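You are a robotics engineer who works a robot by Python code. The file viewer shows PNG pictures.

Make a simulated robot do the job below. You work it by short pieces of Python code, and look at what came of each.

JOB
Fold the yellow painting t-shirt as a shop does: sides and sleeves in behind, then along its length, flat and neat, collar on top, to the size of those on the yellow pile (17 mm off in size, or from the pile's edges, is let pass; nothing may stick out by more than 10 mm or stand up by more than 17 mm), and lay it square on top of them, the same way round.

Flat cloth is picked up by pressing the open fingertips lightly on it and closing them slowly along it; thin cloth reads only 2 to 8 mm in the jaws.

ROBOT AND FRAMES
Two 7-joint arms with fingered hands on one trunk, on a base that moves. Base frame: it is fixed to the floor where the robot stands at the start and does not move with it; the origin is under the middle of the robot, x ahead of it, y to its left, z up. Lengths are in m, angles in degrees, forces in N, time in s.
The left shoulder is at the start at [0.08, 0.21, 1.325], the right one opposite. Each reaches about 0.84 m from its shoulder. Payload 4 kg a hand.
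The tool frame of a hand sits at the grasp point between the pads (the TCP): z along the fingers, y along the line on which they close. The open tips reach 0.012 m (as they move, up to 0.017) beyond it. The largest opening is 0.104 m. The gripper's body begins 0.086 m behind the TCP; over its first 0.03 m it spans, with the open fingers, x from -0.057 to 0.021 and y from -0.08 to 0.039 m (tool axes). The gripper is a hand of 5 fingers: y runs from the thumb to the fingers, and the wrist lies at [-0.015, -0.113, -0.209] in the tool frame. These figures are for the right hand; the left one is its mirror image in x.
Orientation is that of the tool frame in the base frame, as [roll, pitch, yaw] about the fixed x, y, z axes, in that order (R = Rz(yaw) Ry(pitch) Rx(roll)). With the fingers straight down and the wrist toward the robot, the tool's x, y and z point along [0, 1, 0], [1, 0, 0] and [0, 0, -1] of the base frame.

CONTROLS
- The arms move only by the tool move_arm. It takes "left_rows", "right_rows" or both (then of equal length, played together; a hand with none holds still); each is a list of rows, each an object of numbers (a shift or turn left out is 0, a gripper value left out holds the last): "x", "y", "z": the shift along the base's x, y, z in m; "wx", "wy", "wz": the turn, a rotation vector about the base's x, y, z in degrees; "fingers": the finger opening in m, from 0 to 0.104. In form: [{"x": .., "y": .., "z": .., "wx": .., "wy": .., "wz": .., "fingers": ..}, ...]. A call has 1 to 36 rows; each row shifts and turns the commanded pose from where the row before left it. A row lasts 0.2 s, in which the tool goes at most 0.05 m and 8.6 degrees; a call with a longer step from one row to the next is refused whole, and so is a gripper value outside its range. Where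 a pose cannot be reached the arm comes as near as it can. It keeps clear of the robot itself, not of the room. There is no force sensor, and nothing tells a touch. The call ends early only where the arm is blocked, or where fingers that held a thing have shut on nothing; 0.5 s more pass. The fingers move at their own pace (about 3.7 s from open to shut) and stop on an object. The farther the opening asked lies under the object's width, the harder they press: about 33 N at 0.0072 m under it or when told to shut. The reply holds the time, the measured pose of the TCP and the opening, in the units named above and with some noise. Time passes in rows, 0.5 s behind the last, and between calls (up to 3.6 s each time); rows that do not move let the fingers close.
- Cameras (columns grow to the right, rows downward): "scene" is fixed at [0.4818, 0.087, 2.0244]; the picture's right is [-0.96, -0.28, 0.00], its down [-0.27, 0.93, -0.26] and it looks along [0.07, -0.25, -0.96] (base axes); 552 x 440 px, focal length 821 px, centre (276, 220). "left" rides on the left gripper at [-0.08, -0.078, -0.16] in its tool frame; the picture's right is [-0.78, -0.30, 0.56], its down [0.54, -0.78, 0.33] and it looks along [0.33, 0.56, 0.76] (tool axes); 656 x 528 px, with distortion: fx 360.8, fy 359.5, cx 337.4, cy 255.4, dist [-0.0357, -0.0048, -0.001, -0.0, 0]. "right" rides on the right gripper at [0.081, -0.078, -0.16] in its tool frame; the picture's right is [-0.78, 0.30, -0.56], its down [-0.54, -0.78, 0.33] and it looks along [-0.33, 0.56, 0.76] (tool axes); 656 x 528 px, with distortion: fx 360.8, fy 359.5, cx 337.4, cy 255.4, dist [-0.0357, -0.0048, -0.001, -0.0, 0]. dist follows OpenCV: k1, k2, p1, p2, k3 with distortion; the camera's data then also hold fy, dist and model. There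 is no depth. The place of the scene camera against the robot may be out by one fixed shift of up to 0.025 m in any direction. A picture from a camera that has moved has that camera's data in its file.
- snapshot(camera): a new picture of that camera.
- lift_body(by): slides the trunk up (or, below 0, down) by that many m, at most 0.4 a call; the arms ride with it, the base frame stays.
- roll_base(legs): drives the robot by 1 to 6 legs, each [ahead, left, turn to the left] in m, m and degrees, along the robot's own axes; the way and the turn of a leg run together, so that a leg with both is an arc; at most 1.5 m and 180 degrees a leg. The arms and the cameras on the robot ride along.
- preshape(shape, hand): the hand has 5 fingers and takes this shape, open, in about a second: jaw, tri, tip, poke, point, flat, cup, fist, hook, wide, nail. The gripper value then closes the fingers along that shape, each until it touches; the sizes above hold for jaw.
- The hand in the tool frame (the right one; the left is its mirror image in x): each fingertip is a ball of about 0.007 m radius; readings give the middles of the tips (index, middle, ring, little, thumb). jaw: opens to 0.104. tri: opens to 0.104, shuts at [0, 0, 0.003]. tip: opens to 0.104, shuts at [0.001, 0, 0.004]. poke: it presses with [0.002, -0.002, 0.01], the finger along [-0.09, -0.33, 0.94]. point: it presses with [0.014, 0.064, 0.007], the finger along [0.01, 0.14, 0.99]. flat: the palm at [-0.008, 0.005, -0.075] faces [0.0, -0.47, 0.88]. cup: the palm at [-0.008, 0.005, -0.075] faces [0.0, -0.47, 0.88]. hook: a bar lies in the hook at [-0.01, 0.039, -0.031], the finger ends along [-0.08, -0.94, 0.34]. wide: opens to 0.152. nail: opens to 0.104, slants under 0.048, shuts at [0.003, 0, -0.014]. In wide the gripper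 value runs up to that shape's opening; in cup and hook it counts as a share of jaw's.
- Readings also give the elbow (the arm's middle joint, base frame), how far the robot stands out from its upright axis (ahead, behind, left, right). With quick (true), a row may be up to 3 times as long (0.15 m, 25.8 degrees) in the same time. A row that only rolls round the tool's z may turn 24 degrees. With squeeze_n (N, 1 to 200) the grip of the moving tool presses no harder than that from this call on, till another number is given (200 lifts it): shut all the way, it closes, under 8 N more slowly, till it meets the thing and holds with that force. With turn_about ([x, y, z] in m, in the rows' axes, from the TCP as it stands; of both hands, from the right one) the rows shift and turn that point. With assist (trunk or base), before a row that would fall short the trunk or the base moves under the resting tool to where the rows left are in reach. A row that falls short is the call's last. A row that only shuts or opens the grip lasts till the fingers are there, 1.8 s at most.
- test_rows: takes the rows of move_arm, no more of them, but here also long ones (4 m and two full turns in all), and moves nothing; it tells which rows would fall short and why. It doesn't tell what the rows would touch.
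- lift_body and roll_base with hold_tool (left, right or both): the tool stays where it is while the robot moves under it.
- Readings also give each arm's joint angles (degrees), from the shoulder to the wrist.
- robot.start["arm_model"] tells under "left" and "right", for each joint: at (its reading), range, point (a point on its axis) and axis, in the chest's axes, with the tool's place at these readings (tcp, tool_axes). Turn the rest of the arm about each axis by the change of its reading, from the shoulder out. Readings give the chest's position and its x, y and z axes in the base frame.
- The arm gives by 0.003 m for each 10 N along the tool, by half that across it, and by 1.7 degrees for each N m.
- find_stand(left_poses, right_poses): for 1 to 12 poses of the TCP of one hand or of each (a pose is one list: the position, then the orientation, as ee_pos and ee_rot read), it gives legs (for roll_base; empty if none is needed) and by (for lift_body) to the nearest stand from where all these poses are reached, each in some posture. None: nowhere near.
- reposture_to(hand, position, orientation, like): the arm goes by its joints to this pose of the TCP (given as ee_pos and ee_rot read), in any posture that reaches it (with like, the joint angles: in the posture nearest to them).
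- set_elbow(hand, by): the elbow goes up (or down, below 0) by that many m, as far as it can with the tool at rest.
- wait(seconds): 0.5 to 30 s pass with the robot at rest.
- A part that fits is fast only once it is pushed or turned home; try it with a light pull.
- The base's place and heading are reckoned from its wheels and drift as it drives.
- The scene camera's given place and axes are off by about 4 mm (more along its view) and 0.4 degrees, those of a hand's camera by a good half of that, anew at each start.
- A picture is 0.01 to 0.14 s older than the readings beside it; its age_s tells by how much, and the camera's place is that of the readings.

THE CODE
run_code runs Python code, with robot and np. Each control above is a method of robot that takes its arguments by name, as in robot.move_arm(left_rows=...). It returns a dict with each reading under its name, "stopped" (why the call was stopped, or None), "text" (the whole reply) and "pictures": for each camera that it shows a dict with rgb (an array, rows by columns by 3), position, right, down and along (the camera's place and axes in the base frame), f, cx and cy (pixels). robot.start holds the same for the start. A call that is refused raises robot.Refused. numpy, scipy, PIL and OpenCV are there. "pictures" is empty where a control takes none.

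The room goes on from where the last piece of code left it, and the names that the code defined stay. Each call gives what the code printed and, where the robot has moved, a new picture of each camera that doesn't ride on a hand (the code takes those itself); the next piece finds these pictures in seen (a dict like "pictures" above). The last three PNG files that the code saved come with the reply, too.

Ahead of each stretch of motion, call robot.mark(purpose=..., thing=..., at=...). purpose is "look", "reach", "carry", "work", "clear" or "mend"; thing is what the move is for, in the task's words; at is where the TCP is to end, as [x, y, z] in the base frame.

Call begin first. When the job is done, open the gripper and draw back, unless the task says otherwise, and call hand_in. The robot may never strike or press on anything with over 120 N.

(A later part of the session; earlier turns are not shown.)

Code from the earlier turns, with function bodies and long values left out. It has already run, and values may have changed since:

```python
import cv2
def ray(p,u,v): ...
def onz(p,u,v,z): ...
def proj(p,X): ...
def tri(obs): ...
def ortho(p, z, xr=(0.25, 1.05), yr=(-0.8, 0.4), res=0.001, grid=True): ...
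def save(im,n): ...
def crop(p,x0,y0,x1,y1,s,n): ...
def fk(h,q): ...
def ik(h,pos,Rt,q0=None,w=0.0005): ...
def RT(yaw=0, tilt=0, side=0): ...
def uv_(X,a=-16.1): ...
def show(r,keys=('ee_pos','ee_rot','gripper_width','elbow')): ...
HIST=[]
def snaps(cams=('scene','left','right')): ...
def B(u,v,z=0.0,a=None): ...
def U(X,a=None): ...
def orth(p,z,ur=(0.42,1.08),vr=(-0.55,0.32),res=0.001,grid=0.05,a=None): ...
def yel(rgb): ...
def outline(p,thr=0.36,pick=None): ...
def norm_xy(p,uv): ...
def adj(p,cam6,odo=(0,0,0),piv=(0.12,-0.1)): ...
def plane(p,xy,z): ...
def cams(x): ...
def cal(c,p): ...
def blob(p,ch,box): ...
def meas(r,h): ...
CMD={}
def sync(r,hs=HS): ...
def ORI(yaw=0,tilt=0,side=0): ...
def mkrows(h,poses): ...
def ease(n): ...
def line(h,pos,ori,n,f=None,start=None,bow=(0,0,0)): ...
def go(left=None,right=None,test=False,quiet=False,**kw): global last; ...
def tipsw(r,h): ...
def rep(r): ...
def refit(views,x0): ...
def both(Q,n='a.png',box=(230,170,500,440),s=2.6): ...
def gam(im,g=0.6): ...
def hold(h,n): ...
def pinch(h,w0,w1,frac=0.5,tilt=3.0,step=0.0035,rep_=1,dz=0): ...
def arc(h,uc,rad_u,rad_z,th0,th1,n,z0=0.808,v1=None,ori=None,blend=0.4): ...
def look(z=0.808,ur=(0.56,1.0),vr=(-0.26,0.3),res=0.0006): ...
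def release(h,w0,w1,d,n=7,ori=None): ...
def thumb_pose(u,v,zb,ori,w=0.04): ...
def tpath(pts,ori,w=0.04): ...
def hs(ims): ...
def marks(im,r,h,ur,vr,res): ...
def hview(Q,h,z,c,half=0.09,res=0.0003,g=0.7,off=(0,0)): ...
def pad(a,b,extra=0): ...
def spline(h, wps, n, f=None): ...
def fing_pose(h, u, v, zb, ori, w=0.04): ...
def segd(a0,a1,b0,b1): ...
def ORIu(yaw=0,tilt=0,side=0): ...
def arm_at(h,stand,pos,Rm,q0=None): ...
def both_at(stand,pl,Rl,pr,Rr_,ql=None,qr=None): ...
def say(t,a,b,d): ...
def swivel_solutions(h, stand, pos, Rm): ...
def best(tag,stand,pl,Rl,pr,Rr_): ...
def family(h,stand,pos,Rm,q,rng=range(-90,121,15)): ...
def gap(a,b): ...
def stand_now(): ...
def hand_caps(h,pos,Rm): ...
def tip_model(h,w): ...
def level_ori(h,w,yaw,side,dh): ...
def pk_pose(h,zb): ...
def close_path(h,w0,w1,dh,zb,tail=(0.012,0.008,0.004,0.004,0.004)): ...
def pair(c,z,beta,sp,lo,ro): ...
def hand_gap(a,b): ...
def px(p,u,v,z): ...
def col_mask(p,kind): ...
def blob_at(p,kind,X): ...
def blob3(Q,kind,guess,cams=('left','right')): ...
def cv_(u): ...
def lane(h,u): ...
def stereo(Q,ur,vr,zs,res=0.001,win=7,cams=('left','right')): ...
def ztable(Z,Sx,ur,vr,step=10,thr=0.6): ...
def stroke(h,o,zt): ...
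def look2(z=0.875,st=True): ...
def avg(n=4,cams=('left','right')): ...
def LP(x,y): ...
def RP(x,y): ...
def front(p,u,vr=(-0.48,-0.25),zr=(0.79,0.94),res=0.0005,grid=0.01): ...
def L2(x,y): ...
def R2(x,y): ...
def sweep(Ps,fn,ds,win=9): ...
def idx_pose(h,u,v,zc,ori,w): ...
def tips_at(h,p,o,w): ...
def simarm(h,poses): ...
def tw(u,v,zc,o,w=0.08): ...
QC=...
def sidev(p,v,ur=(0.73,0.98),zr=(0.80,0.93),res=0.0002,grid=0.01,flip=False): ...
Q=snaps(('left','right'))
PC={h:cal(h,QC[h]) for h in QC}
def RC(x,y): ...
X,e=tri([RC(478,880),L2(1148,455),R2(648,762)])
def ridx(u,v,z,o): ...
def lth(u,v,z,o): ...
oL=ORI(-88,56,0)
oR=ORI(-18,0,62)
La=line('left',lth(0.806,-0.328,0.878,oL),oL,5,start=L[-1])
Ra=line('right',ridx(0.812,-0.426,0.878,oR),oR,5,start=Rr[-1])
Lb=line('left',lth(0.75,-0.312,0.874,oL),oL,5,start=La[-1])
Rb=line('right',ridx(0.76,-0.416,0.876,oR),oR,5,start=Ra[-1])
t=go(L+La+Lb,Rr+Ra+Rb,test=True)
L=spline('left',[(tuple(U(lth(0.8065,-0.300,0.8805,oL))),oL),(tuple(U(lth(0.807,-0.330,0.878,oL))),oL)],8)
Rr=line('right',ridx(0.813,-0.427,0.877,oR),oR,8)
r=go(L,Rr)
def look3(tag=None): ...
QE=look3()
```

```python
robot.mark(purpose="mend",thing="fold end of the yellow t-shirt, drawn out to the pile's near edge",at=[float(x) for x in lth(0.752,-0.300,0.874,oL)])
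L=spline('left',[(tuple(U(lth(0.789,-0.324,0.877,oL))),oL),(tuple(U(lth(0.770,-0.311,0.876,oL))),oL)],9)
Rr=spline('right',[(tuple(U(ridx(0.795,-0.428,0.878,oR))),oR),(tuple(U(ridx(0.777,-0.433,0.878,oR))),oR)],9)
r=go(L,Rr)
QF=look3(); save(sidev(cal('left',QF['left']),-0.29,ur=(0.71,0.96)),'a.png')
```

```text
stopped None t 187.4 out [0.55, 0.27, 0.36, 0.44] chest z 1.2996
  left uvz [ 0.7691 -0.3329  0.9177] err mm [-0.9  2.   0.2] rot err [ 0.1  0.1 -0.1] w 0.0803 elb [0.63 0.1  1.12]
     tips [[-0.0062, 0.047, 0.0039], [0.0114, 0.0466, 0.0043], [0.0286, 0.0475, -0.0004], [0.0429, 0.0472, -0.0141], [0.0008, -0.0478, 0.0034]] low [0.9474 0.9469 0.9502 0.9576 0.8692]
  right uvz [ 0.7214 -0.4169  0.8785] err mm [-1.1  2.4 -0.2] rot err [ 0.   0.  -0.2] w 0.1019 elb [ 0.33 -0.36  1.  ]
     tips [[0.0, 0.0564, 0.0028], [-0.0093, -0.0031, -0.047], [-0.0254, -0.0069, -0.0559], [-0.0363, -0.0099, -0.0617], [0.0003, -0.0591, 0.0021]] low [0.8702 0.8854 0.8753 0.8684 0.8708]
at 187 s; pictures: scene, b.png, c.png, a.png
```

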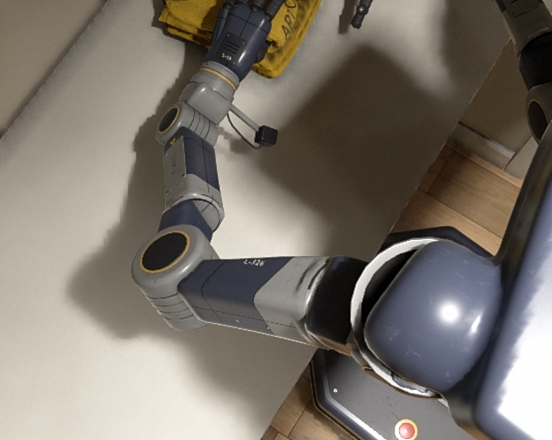

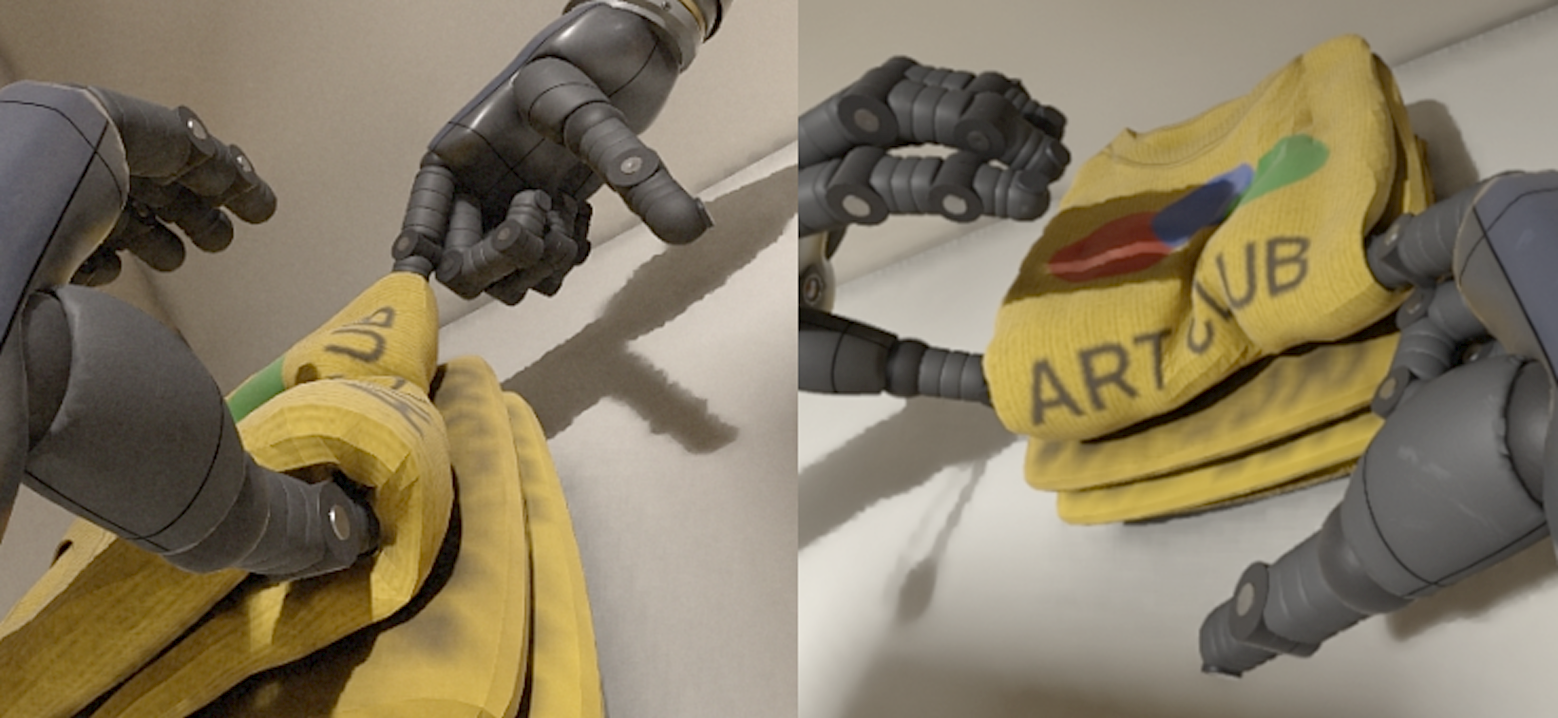

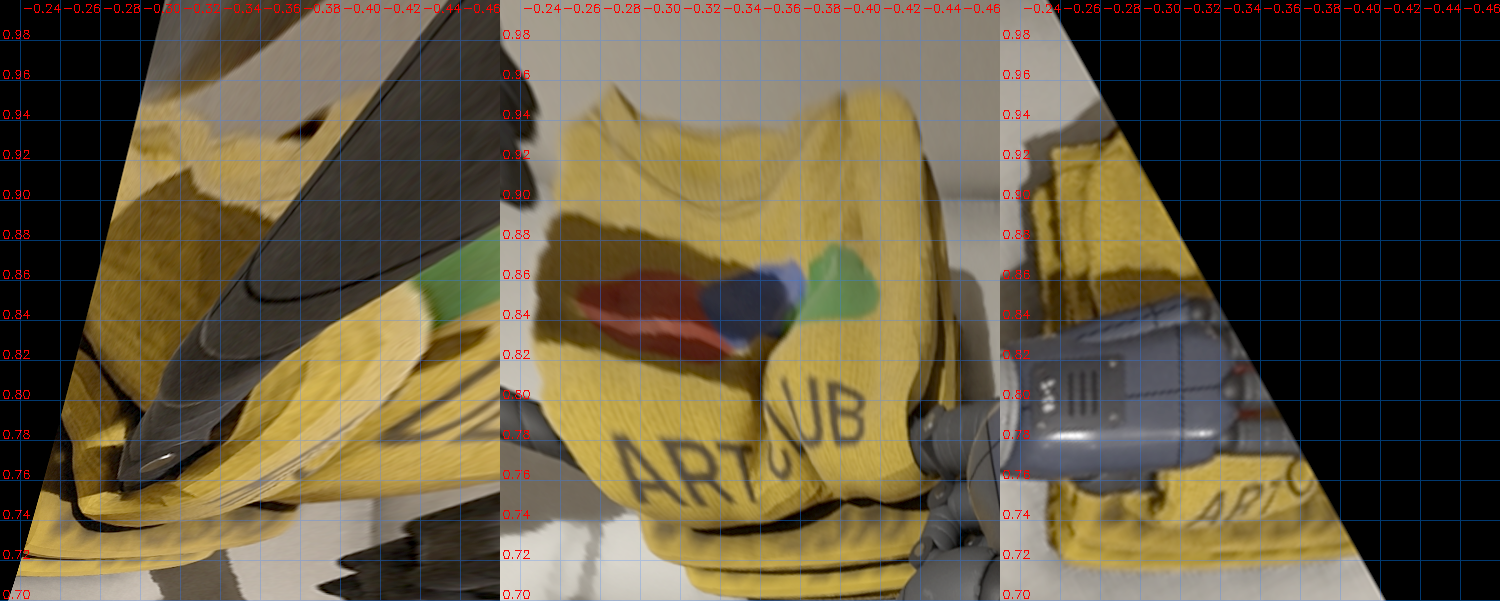

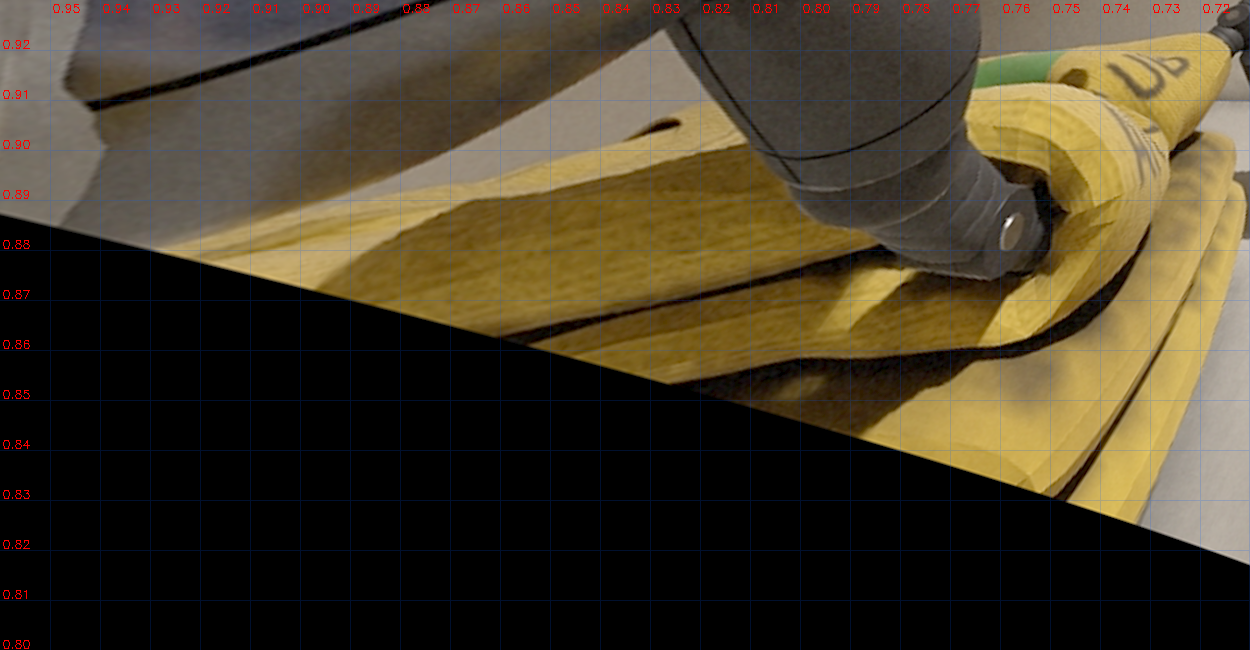

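```python
def close3(h,w0,w1,frac,n,extra=(0,0,0),ori=None):
    p,R_=CMD[h]; y=R_.apply([0,1,0]); out=[]
    for i in range(n):
        t=(i+1)/n; out.append((p+y*frac*(w0-w1)*t+np.array(extra)*t,R_,float(w0+(w1-w0)*t)))
    return out
L=hold('left',4)+close3('left',0.0803,0.005,-0.5,18); Rr=close3('right',0.1015,0.004,0.5,22,extra=B(0,0.002,0))
L,Rr=pad(L,Rr,2)
print(min(hand_gap(a,b) for a,b in zip(L,Rr)))
print(simarm('left',L[::6]+L[-1:])[-1],simarm('right',Rr[::6]+Rr[-1:])[-1])
t=go(L,Rr,test=True)
```

```text
0.13048118229718877
(array([  12.,   49., -108.,   35.,   21.,   61.,   37.]), array([0.625, 0.093, 1.107]), array([ 0.776, -0.077,  0.909])) (array([ 47.,  12., -20.,  67.,  75., -66., -21.]), array([ 0.362, -0.403,  1.003]), array([ 0.602, -0.58 ,  0.964]))
every row is in reach
left fingertips at the last pose, as now bent (base frame): [[0.663, -0.51, 0.924], [0.68, -0.513, 0.924], [0.697, -0.513, 0.927], [0.714, -0.505, 0.934], [0.68, -0.458, 0.846]]
right fingertips at the last pose, as now bent (base frame): [[0.698, -0.624, 0.878], [0.621, -0.634, 0.893], [0.611, -0.645, 0.883], [0.603, -0.653, 0.876], [0.598, -0.565, 0.878]]
at 187 s; pictures: scene
```

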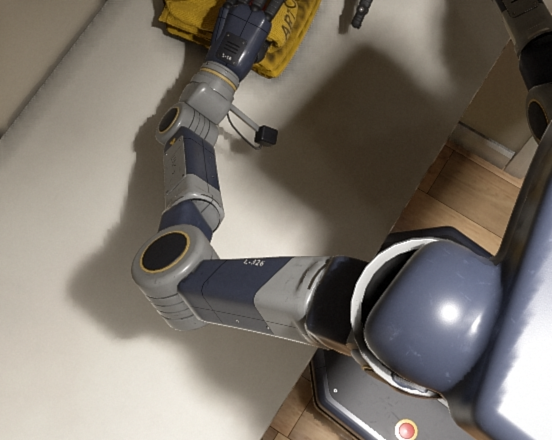

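```python
def lth_w(u,v,z,o,w): return B(u,v,z)-o.apply([0.0005,-(w/2+0.0076),0.0034])
L=hold('left',4)
for i in range(18):
    t=(i+1)/18; w=0.0803+(0.005-0.0803)*t; o=ORI(-88,56-5*t*t,0); L.append((lth_w(0.770,-0.311-0.002*t,0.876+0.002*t,o,w),o,float(w)))
L,Rr=pad(L,Rr,2)
robot.mark(purpose="mend",thing="both sides of the yellow t-shirt's fold, pinched to spread it",at=[float(x) for x in L[-1][0]])
r=go(L,Rr,squeeze_n=7)
QG=look3(); save(gam(np.hstack([QG['left']['rgb'],QG['right']['rgb']]),0.6),'a.png')
```

```text
stopped None t 193.1 out [0.56, 0.27, 0.36, 0.45] chest z 1.2996
  left uvz [ 0.7685 -0.3151  0.8882] err mm [-1.1  1.7  0.2] rot err [-0.1  0.1 -0.2] w 0.0096 elb [0.63 0.11 1.12]
     tips [[-0.0065, 0.0086, 0.0022], [0.0108, 0.0118, 0.0041], [0.027, 0.0071, 0.0008], [0.0418, 0.009, -0.0117], [-0.0006, -0.0079, 0.0012]] low [0.8865 0.8878 0.8862 0.8955 0.8743]
  right uvz [ 0.7677 -0.4316  0.8789] err mm [-1.2  0.8  0.2] rot err [ 0.   0.1 -0.2] w 0.0055 elb [ 0.36 -0.4   1.  ]
     tips [[0.0023, 0.0053, 0.0042], [-0.008, -0.0041, -0.0563], [-0.026, -0.0067, -0.0633], [-0.036, -0.0068, -0.0691], [0.0008, -0.0099, 0.0013]] low [0.872  0.8913 0.8787 0.8726 0.872 ]
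at 193 s; pictures: scene, b.png, c.png, a.png
```

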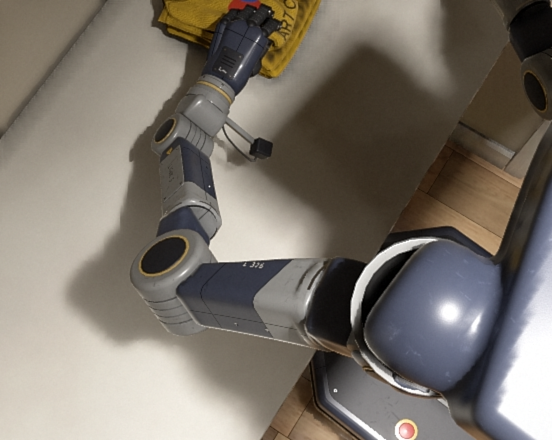

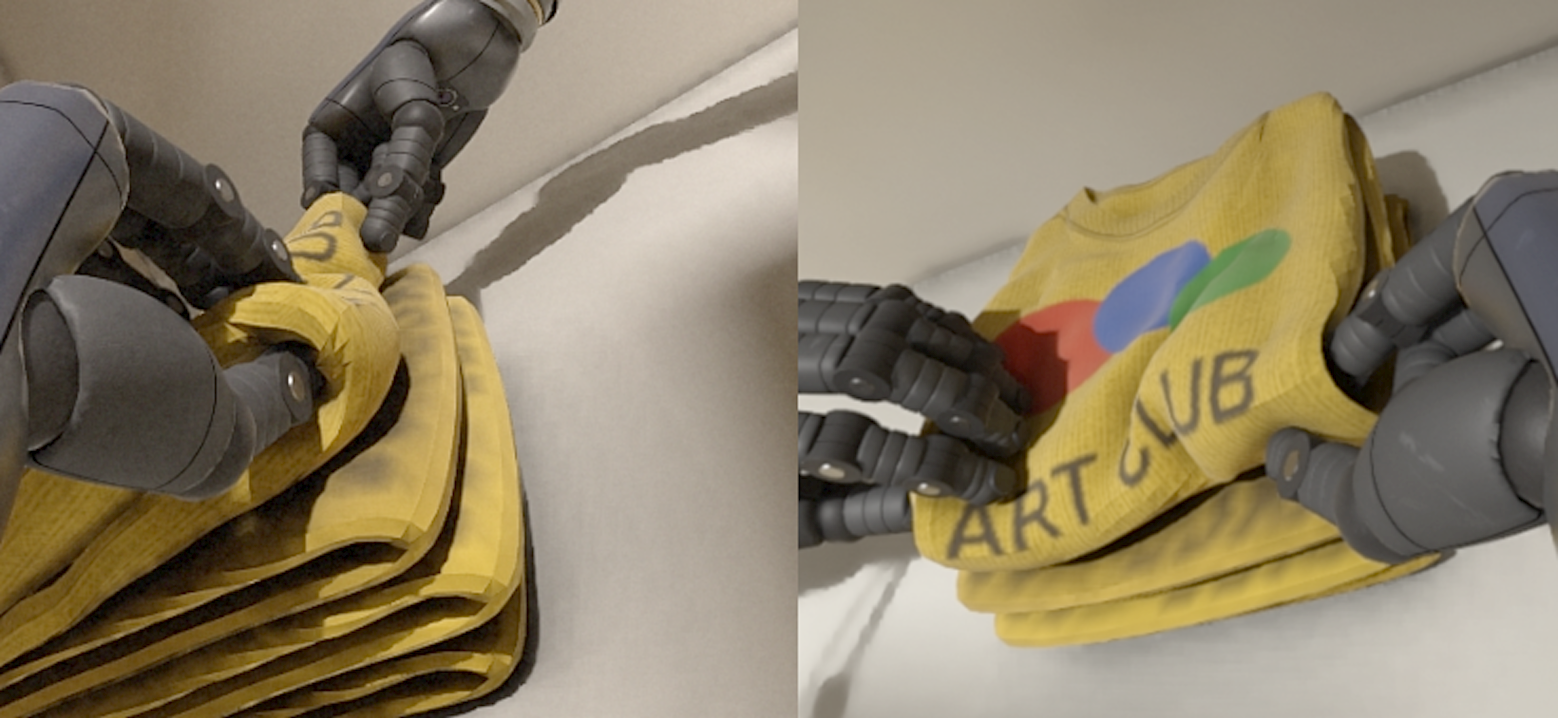

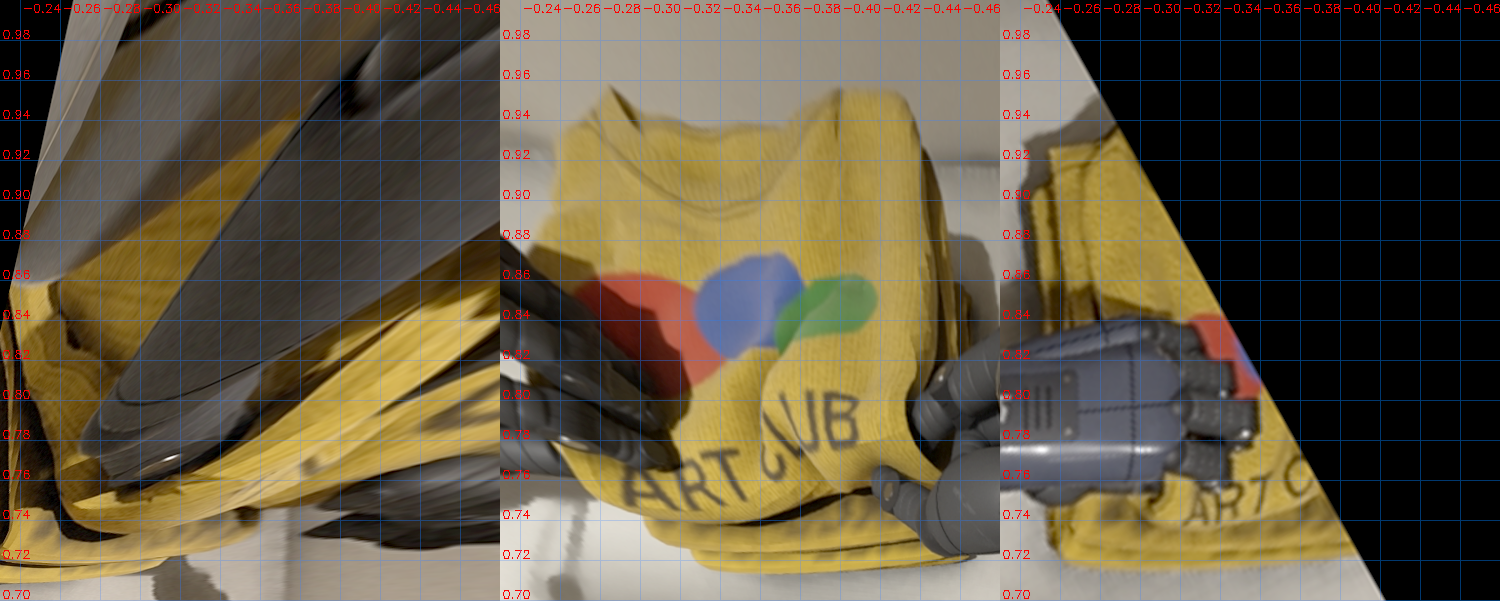

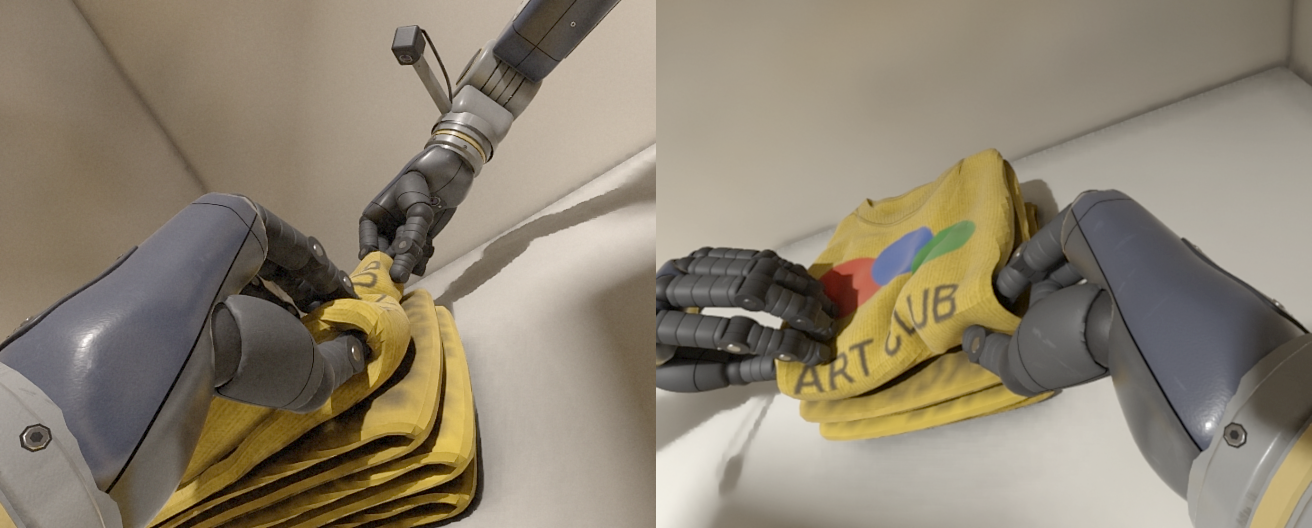

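```python
pl=CMD['left'][0]+B(-0.008,0.021,0.0); pr=CMD['right'][0]+B(-0.017,-0.006,-0.002)
robot.mark(purpose="mend",thing="fold end of the yellow t-shirt, spread to full width",at=[float(x) for x in pl])
r=go(line('left',pl,None,7),line('right',pr,None,7))
QH=look3(); save(gam(cv2.resize(np.hstack([QH['left']['rgb'][200:528,100:520],QH['right']['rgb'][120:448,60:460]]),None,fx=1.9,fy=1.9,interpolation=cv2.INTER_CUBIC),0.6),'b.png')
save(sidev(cal('left',QH['left']),-0.275,ur=(0.71,0.96)),'a.png')
```

```text
stopped None t 195.0 out [0.54, 0.27, 0.38, 0.45] chest z 1.2996
  left uvz [ 0.7608 -0.2945  0.8886] err mm [-0.9  1.2  0.6] rot err [-0.2  0.1 -0.1] w 0.0078 elb [0.63 0.13 1.12]
     tips [[-0.0062, 0.0092, 0.0039], [0.0106, 0.0115, 0.0031], [0.0274, 0.0046, -0.0002], [0.042, 0.0072, -0.012], [-0.0009, -0.0086, 0.0021]] low [0.8863 0.8886 0.8853 0.8947 0.8736]
  right uvz [ 0.7509 -0.4372  0.877 ] err mm [-0.9  1.2  0.3] rot err [ 0.  -0.  -0.1] w 0.0055 elb [ 0.35 -0.39  1.  ]
     tips [[0.0023, 0.0053, 0.0042], [-0.008, -0.003, -0.0574], [-0.0248, -0.0039, -0.066], [-0.0366, -0.0056, -0.0701], [0.0, -0.0097, 0.0015]] low [0.8701 0.8899 0.8791 0.8706 0.8693]
at 195 s; pictures: scene, c.png, b.png, a.png
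```

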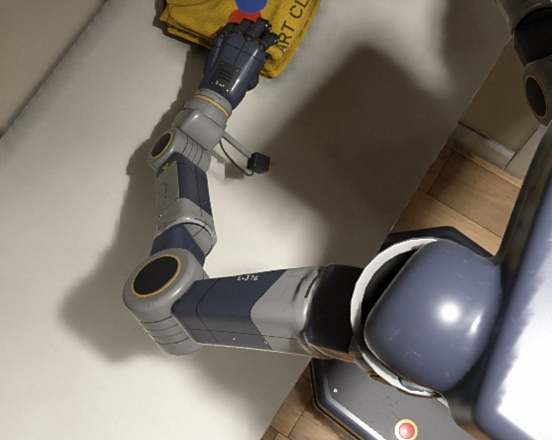

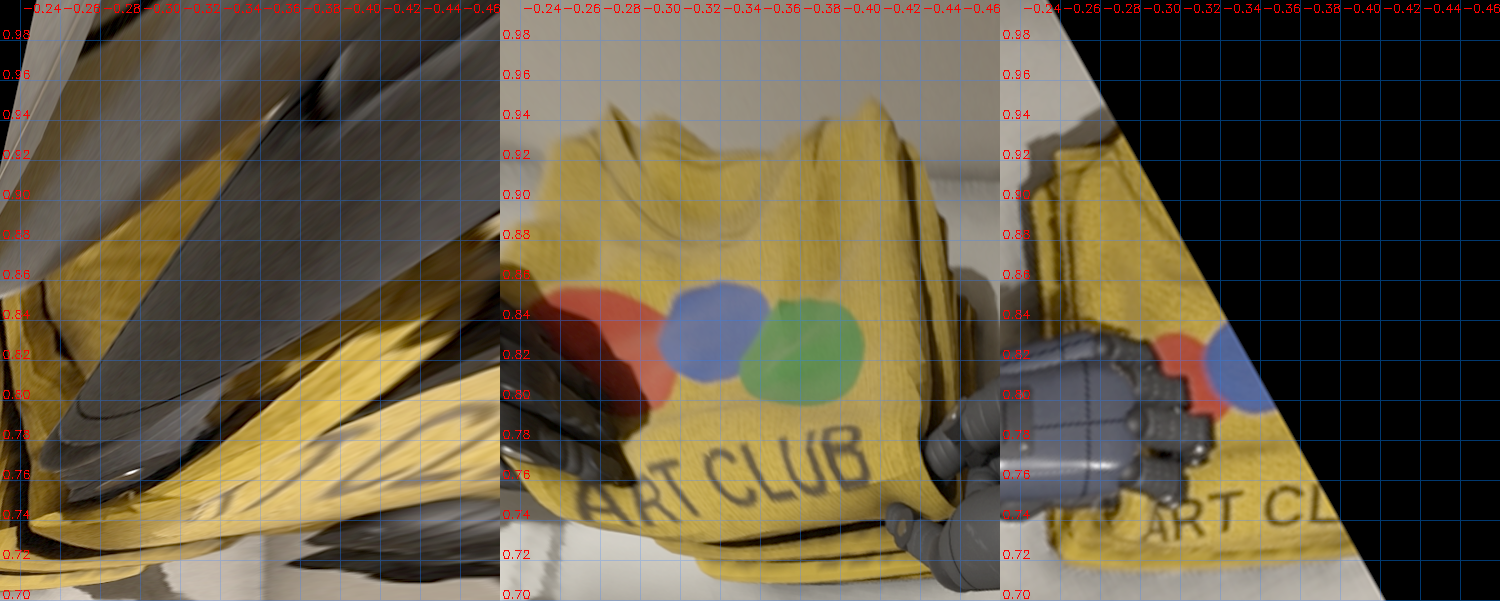

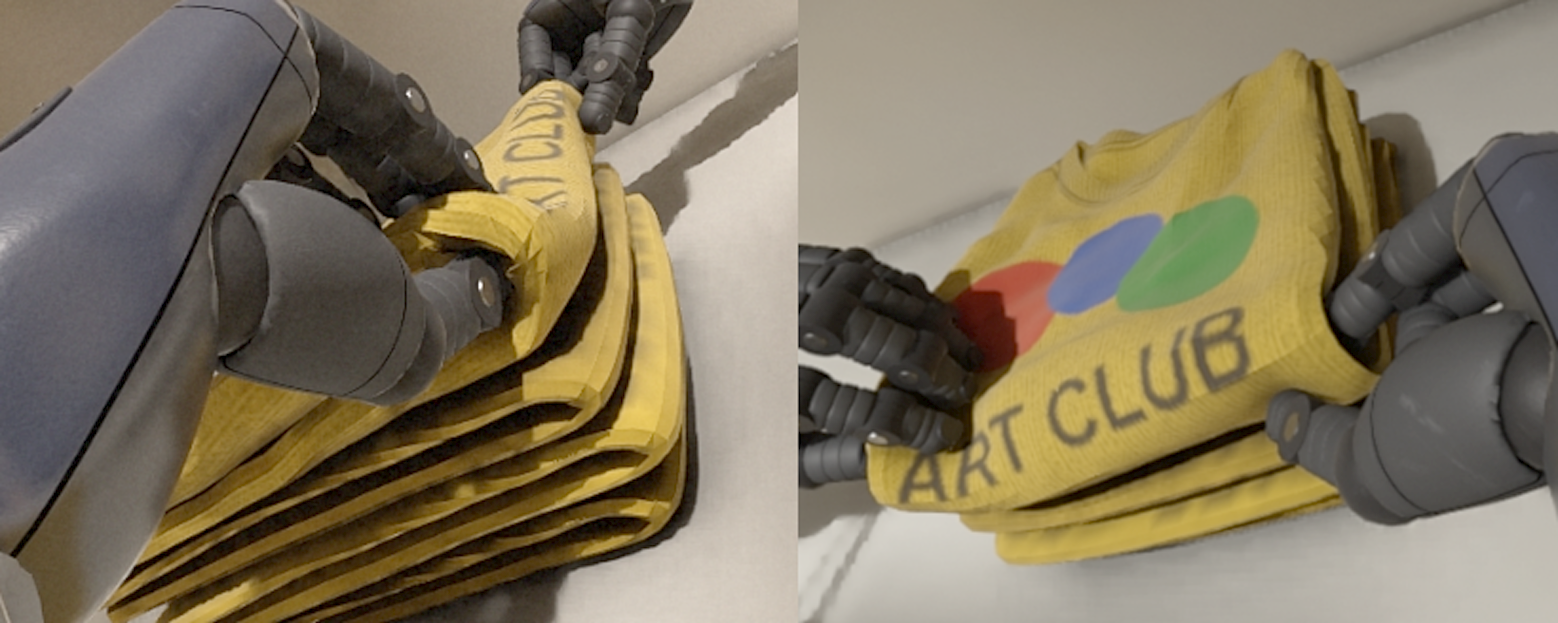

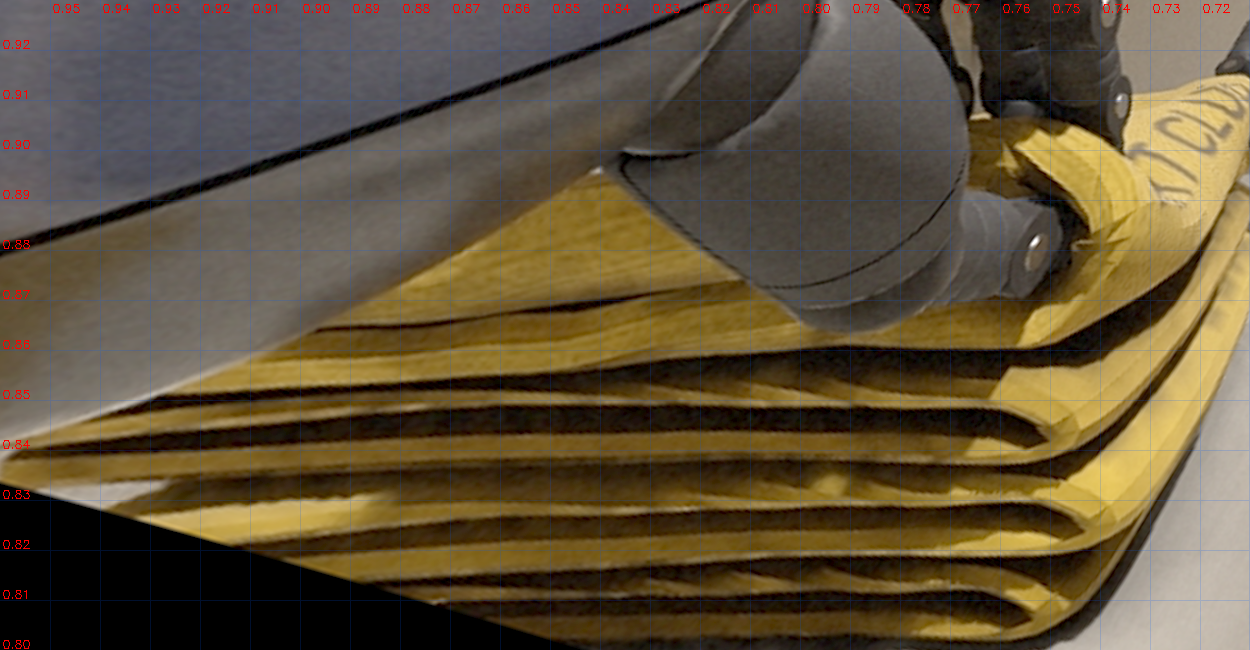

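```python
o=CMD['left'][1]; T0=U(CMD['left'][0]+o.apply([0.0005,-(0.005/2+0.0076),0.0034])); print(T0)
L=[]
for i,w in enumerate((0.014,0.020,0.026,0.032,0.038)):
    t=(i+1)/5; L.append((lth_w(T0[0]+0.003*t,T0[1],T0[2]-0.001*t,o,w),o,w))
for i,t in enumerate(ease(8)):
    w=0.038+0.03*(i+1)/8; L.append((lth_w(T0[0]+0.003+0.004*t,T0[1]+0.052*t,T0[2]-0.001-0.002*t,o,w),o,float(w)))
robot.mark(purpose="clear",thing="left side of the yellow t-shirt's fold",at=[float(x) for x in L[-1][0]])
r=go(L,None)
QI=look3(); save(gam(cv2.resize(np.hstack([QI['left']['rgb'][200:528,180:600],QI['right']['rgb'][120:448,60:460]]),None,fx=1.9,fy=1.9,interpolation=cv2.INTER_CUBIC),0.6),'b.png')
save(sidev(cal('left',QI['left']),-0.272,ur=(0.71,0.96)),'a.png')
```

```text
[ 0.762 -0.292  0.878]
stopped None t 198.1 out [0.54, 0.27, 0.41, 0.45] chest z 1.2999
  left uvz [ 0.7681 -0.2614  0.9095] err mm [-1.2  2.1  0. ] rot err [-0.2  0.1 -0.1] w 0.0663 elb [0.63 0.16 1.14]
     tips [[-0.006, 0.0409, 0.0036], [0.0107, 0.0405, 0.0039], [0.0284, 0.0412, 0.0], [0.0415, 0.0414, -0.0119], [-0.0006, -0.0415, 0.0031]] low [0.9321 0.9316 0.9346 0.9421 0.8682]
  right uvz [ 0.7509 -0.4372  0.8771] err mm [-0.9  1.2  0.4] rot err [ 0.  -0.  -0.1] w 0.0055 elb [ 0.35 -0.39  1.  ]
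     tips [[0.0023, 0.0053, 0.0042], [-0.008, -0.003, -0.0574], [-0.0248, -0.0039, -0.066], [-0.0366, -0.0056, -0.0701], [0.0, -0.0097, 0.0015]] low [0.8702 0.89   0.8792 0.8707 0.8694]
at 198 s; pictures: scene, c.png, b.png, a.png
```

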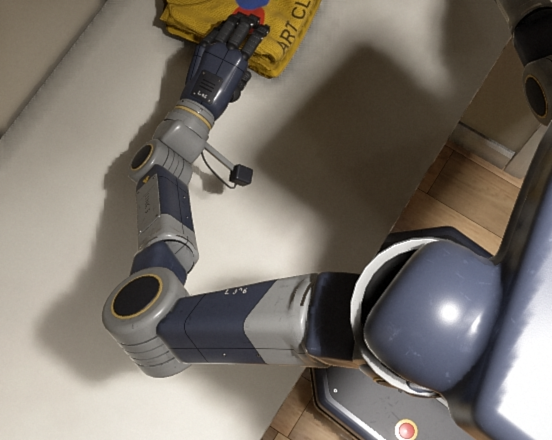

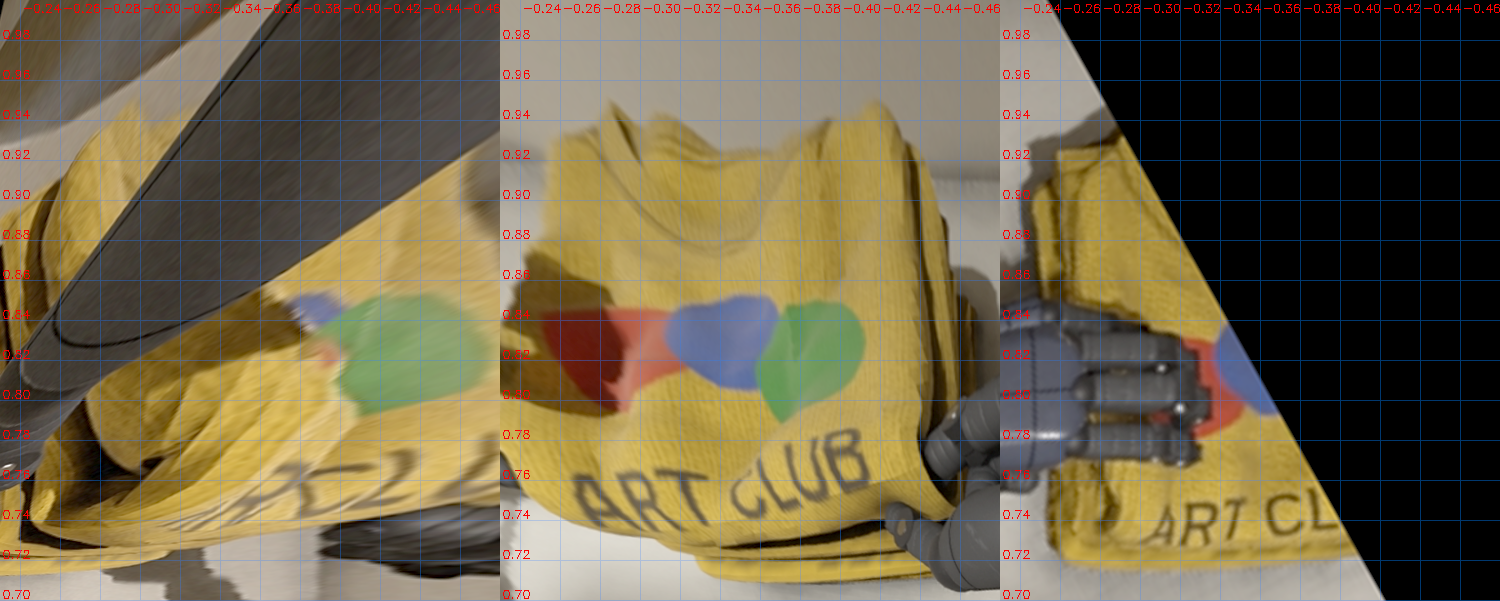

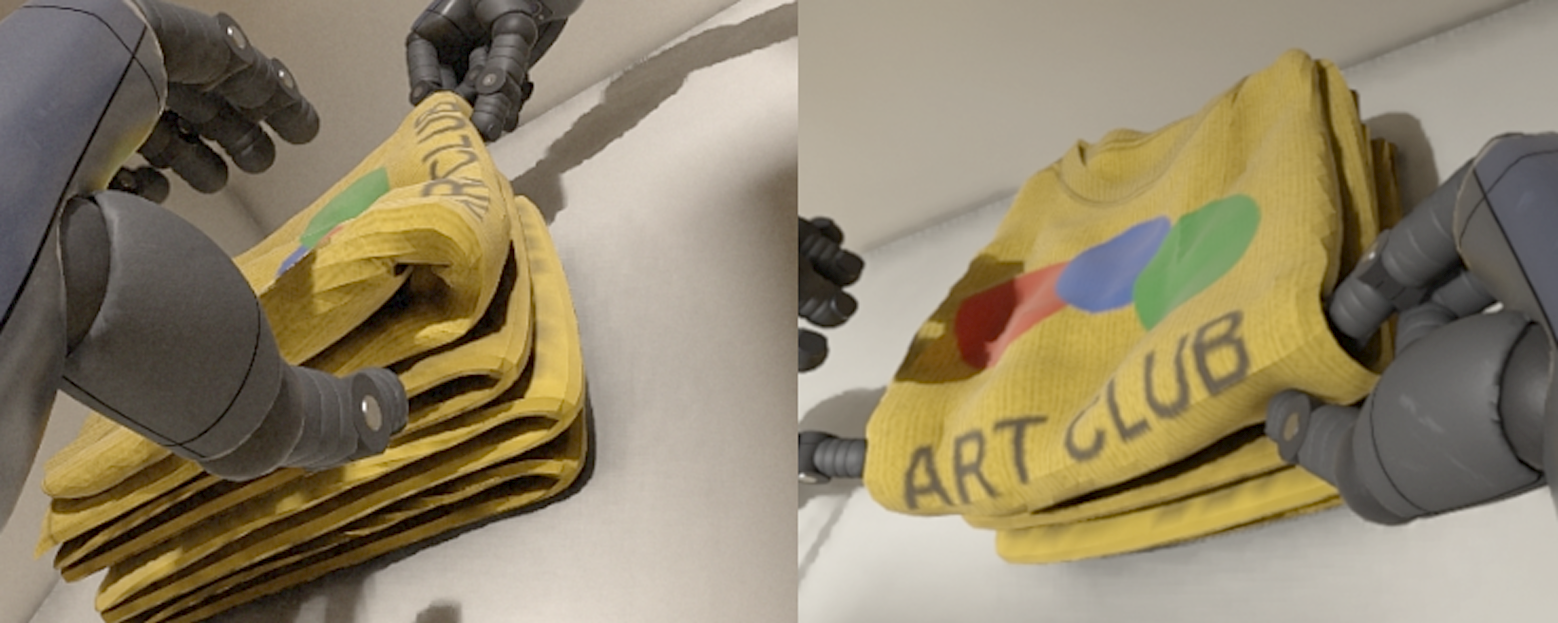

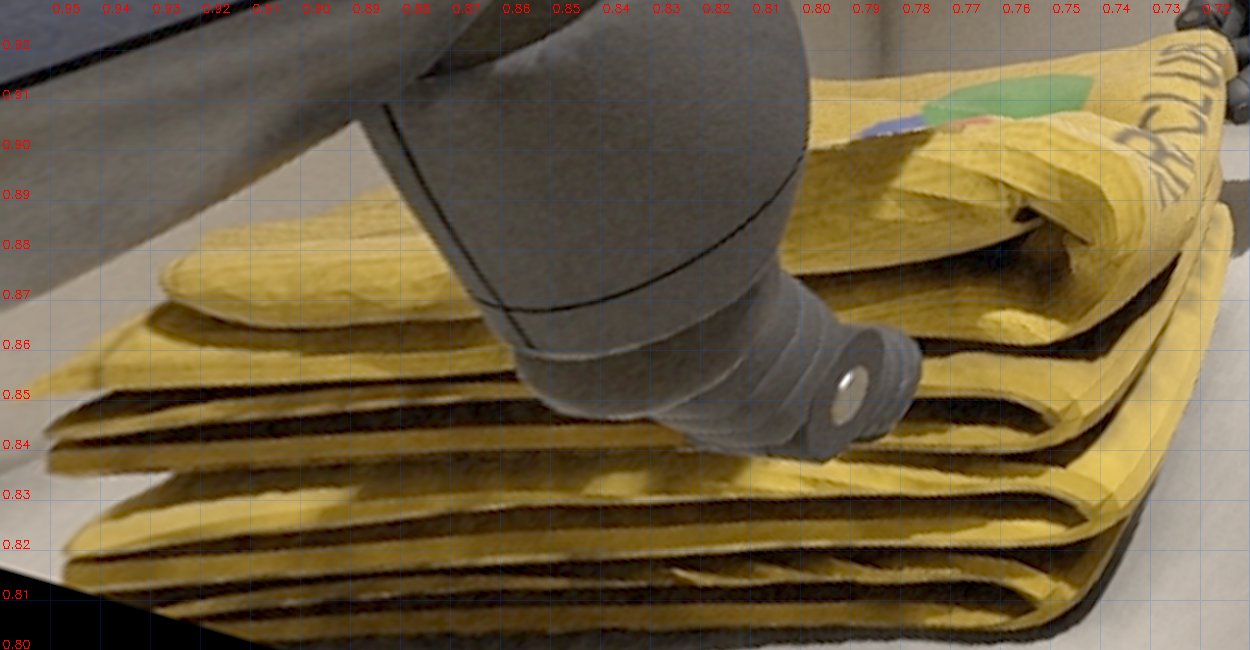

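```python
save(gam(np.vstack([np.hstack([HIST[i]['left']['rgb'],HIST[i]['right']['rgb']]) for i in (44,45)]),0.7),'a.png')
save(gam(np.vstack([np.hstack([HIST[i]['left']['rgb'],HIST[i]['right']['rgb']]) for i in (47,40)]),0.7),'b.png')
save(gam(cv2.resize(QI['left']['rgb'][285:405,320:470],None,fx=8,fy=8,interpolation=cv2.INTER_CUBIC),0.55),'c.png')
```

```text
at 198 s; pictures: a.png, b.png, c.png
```

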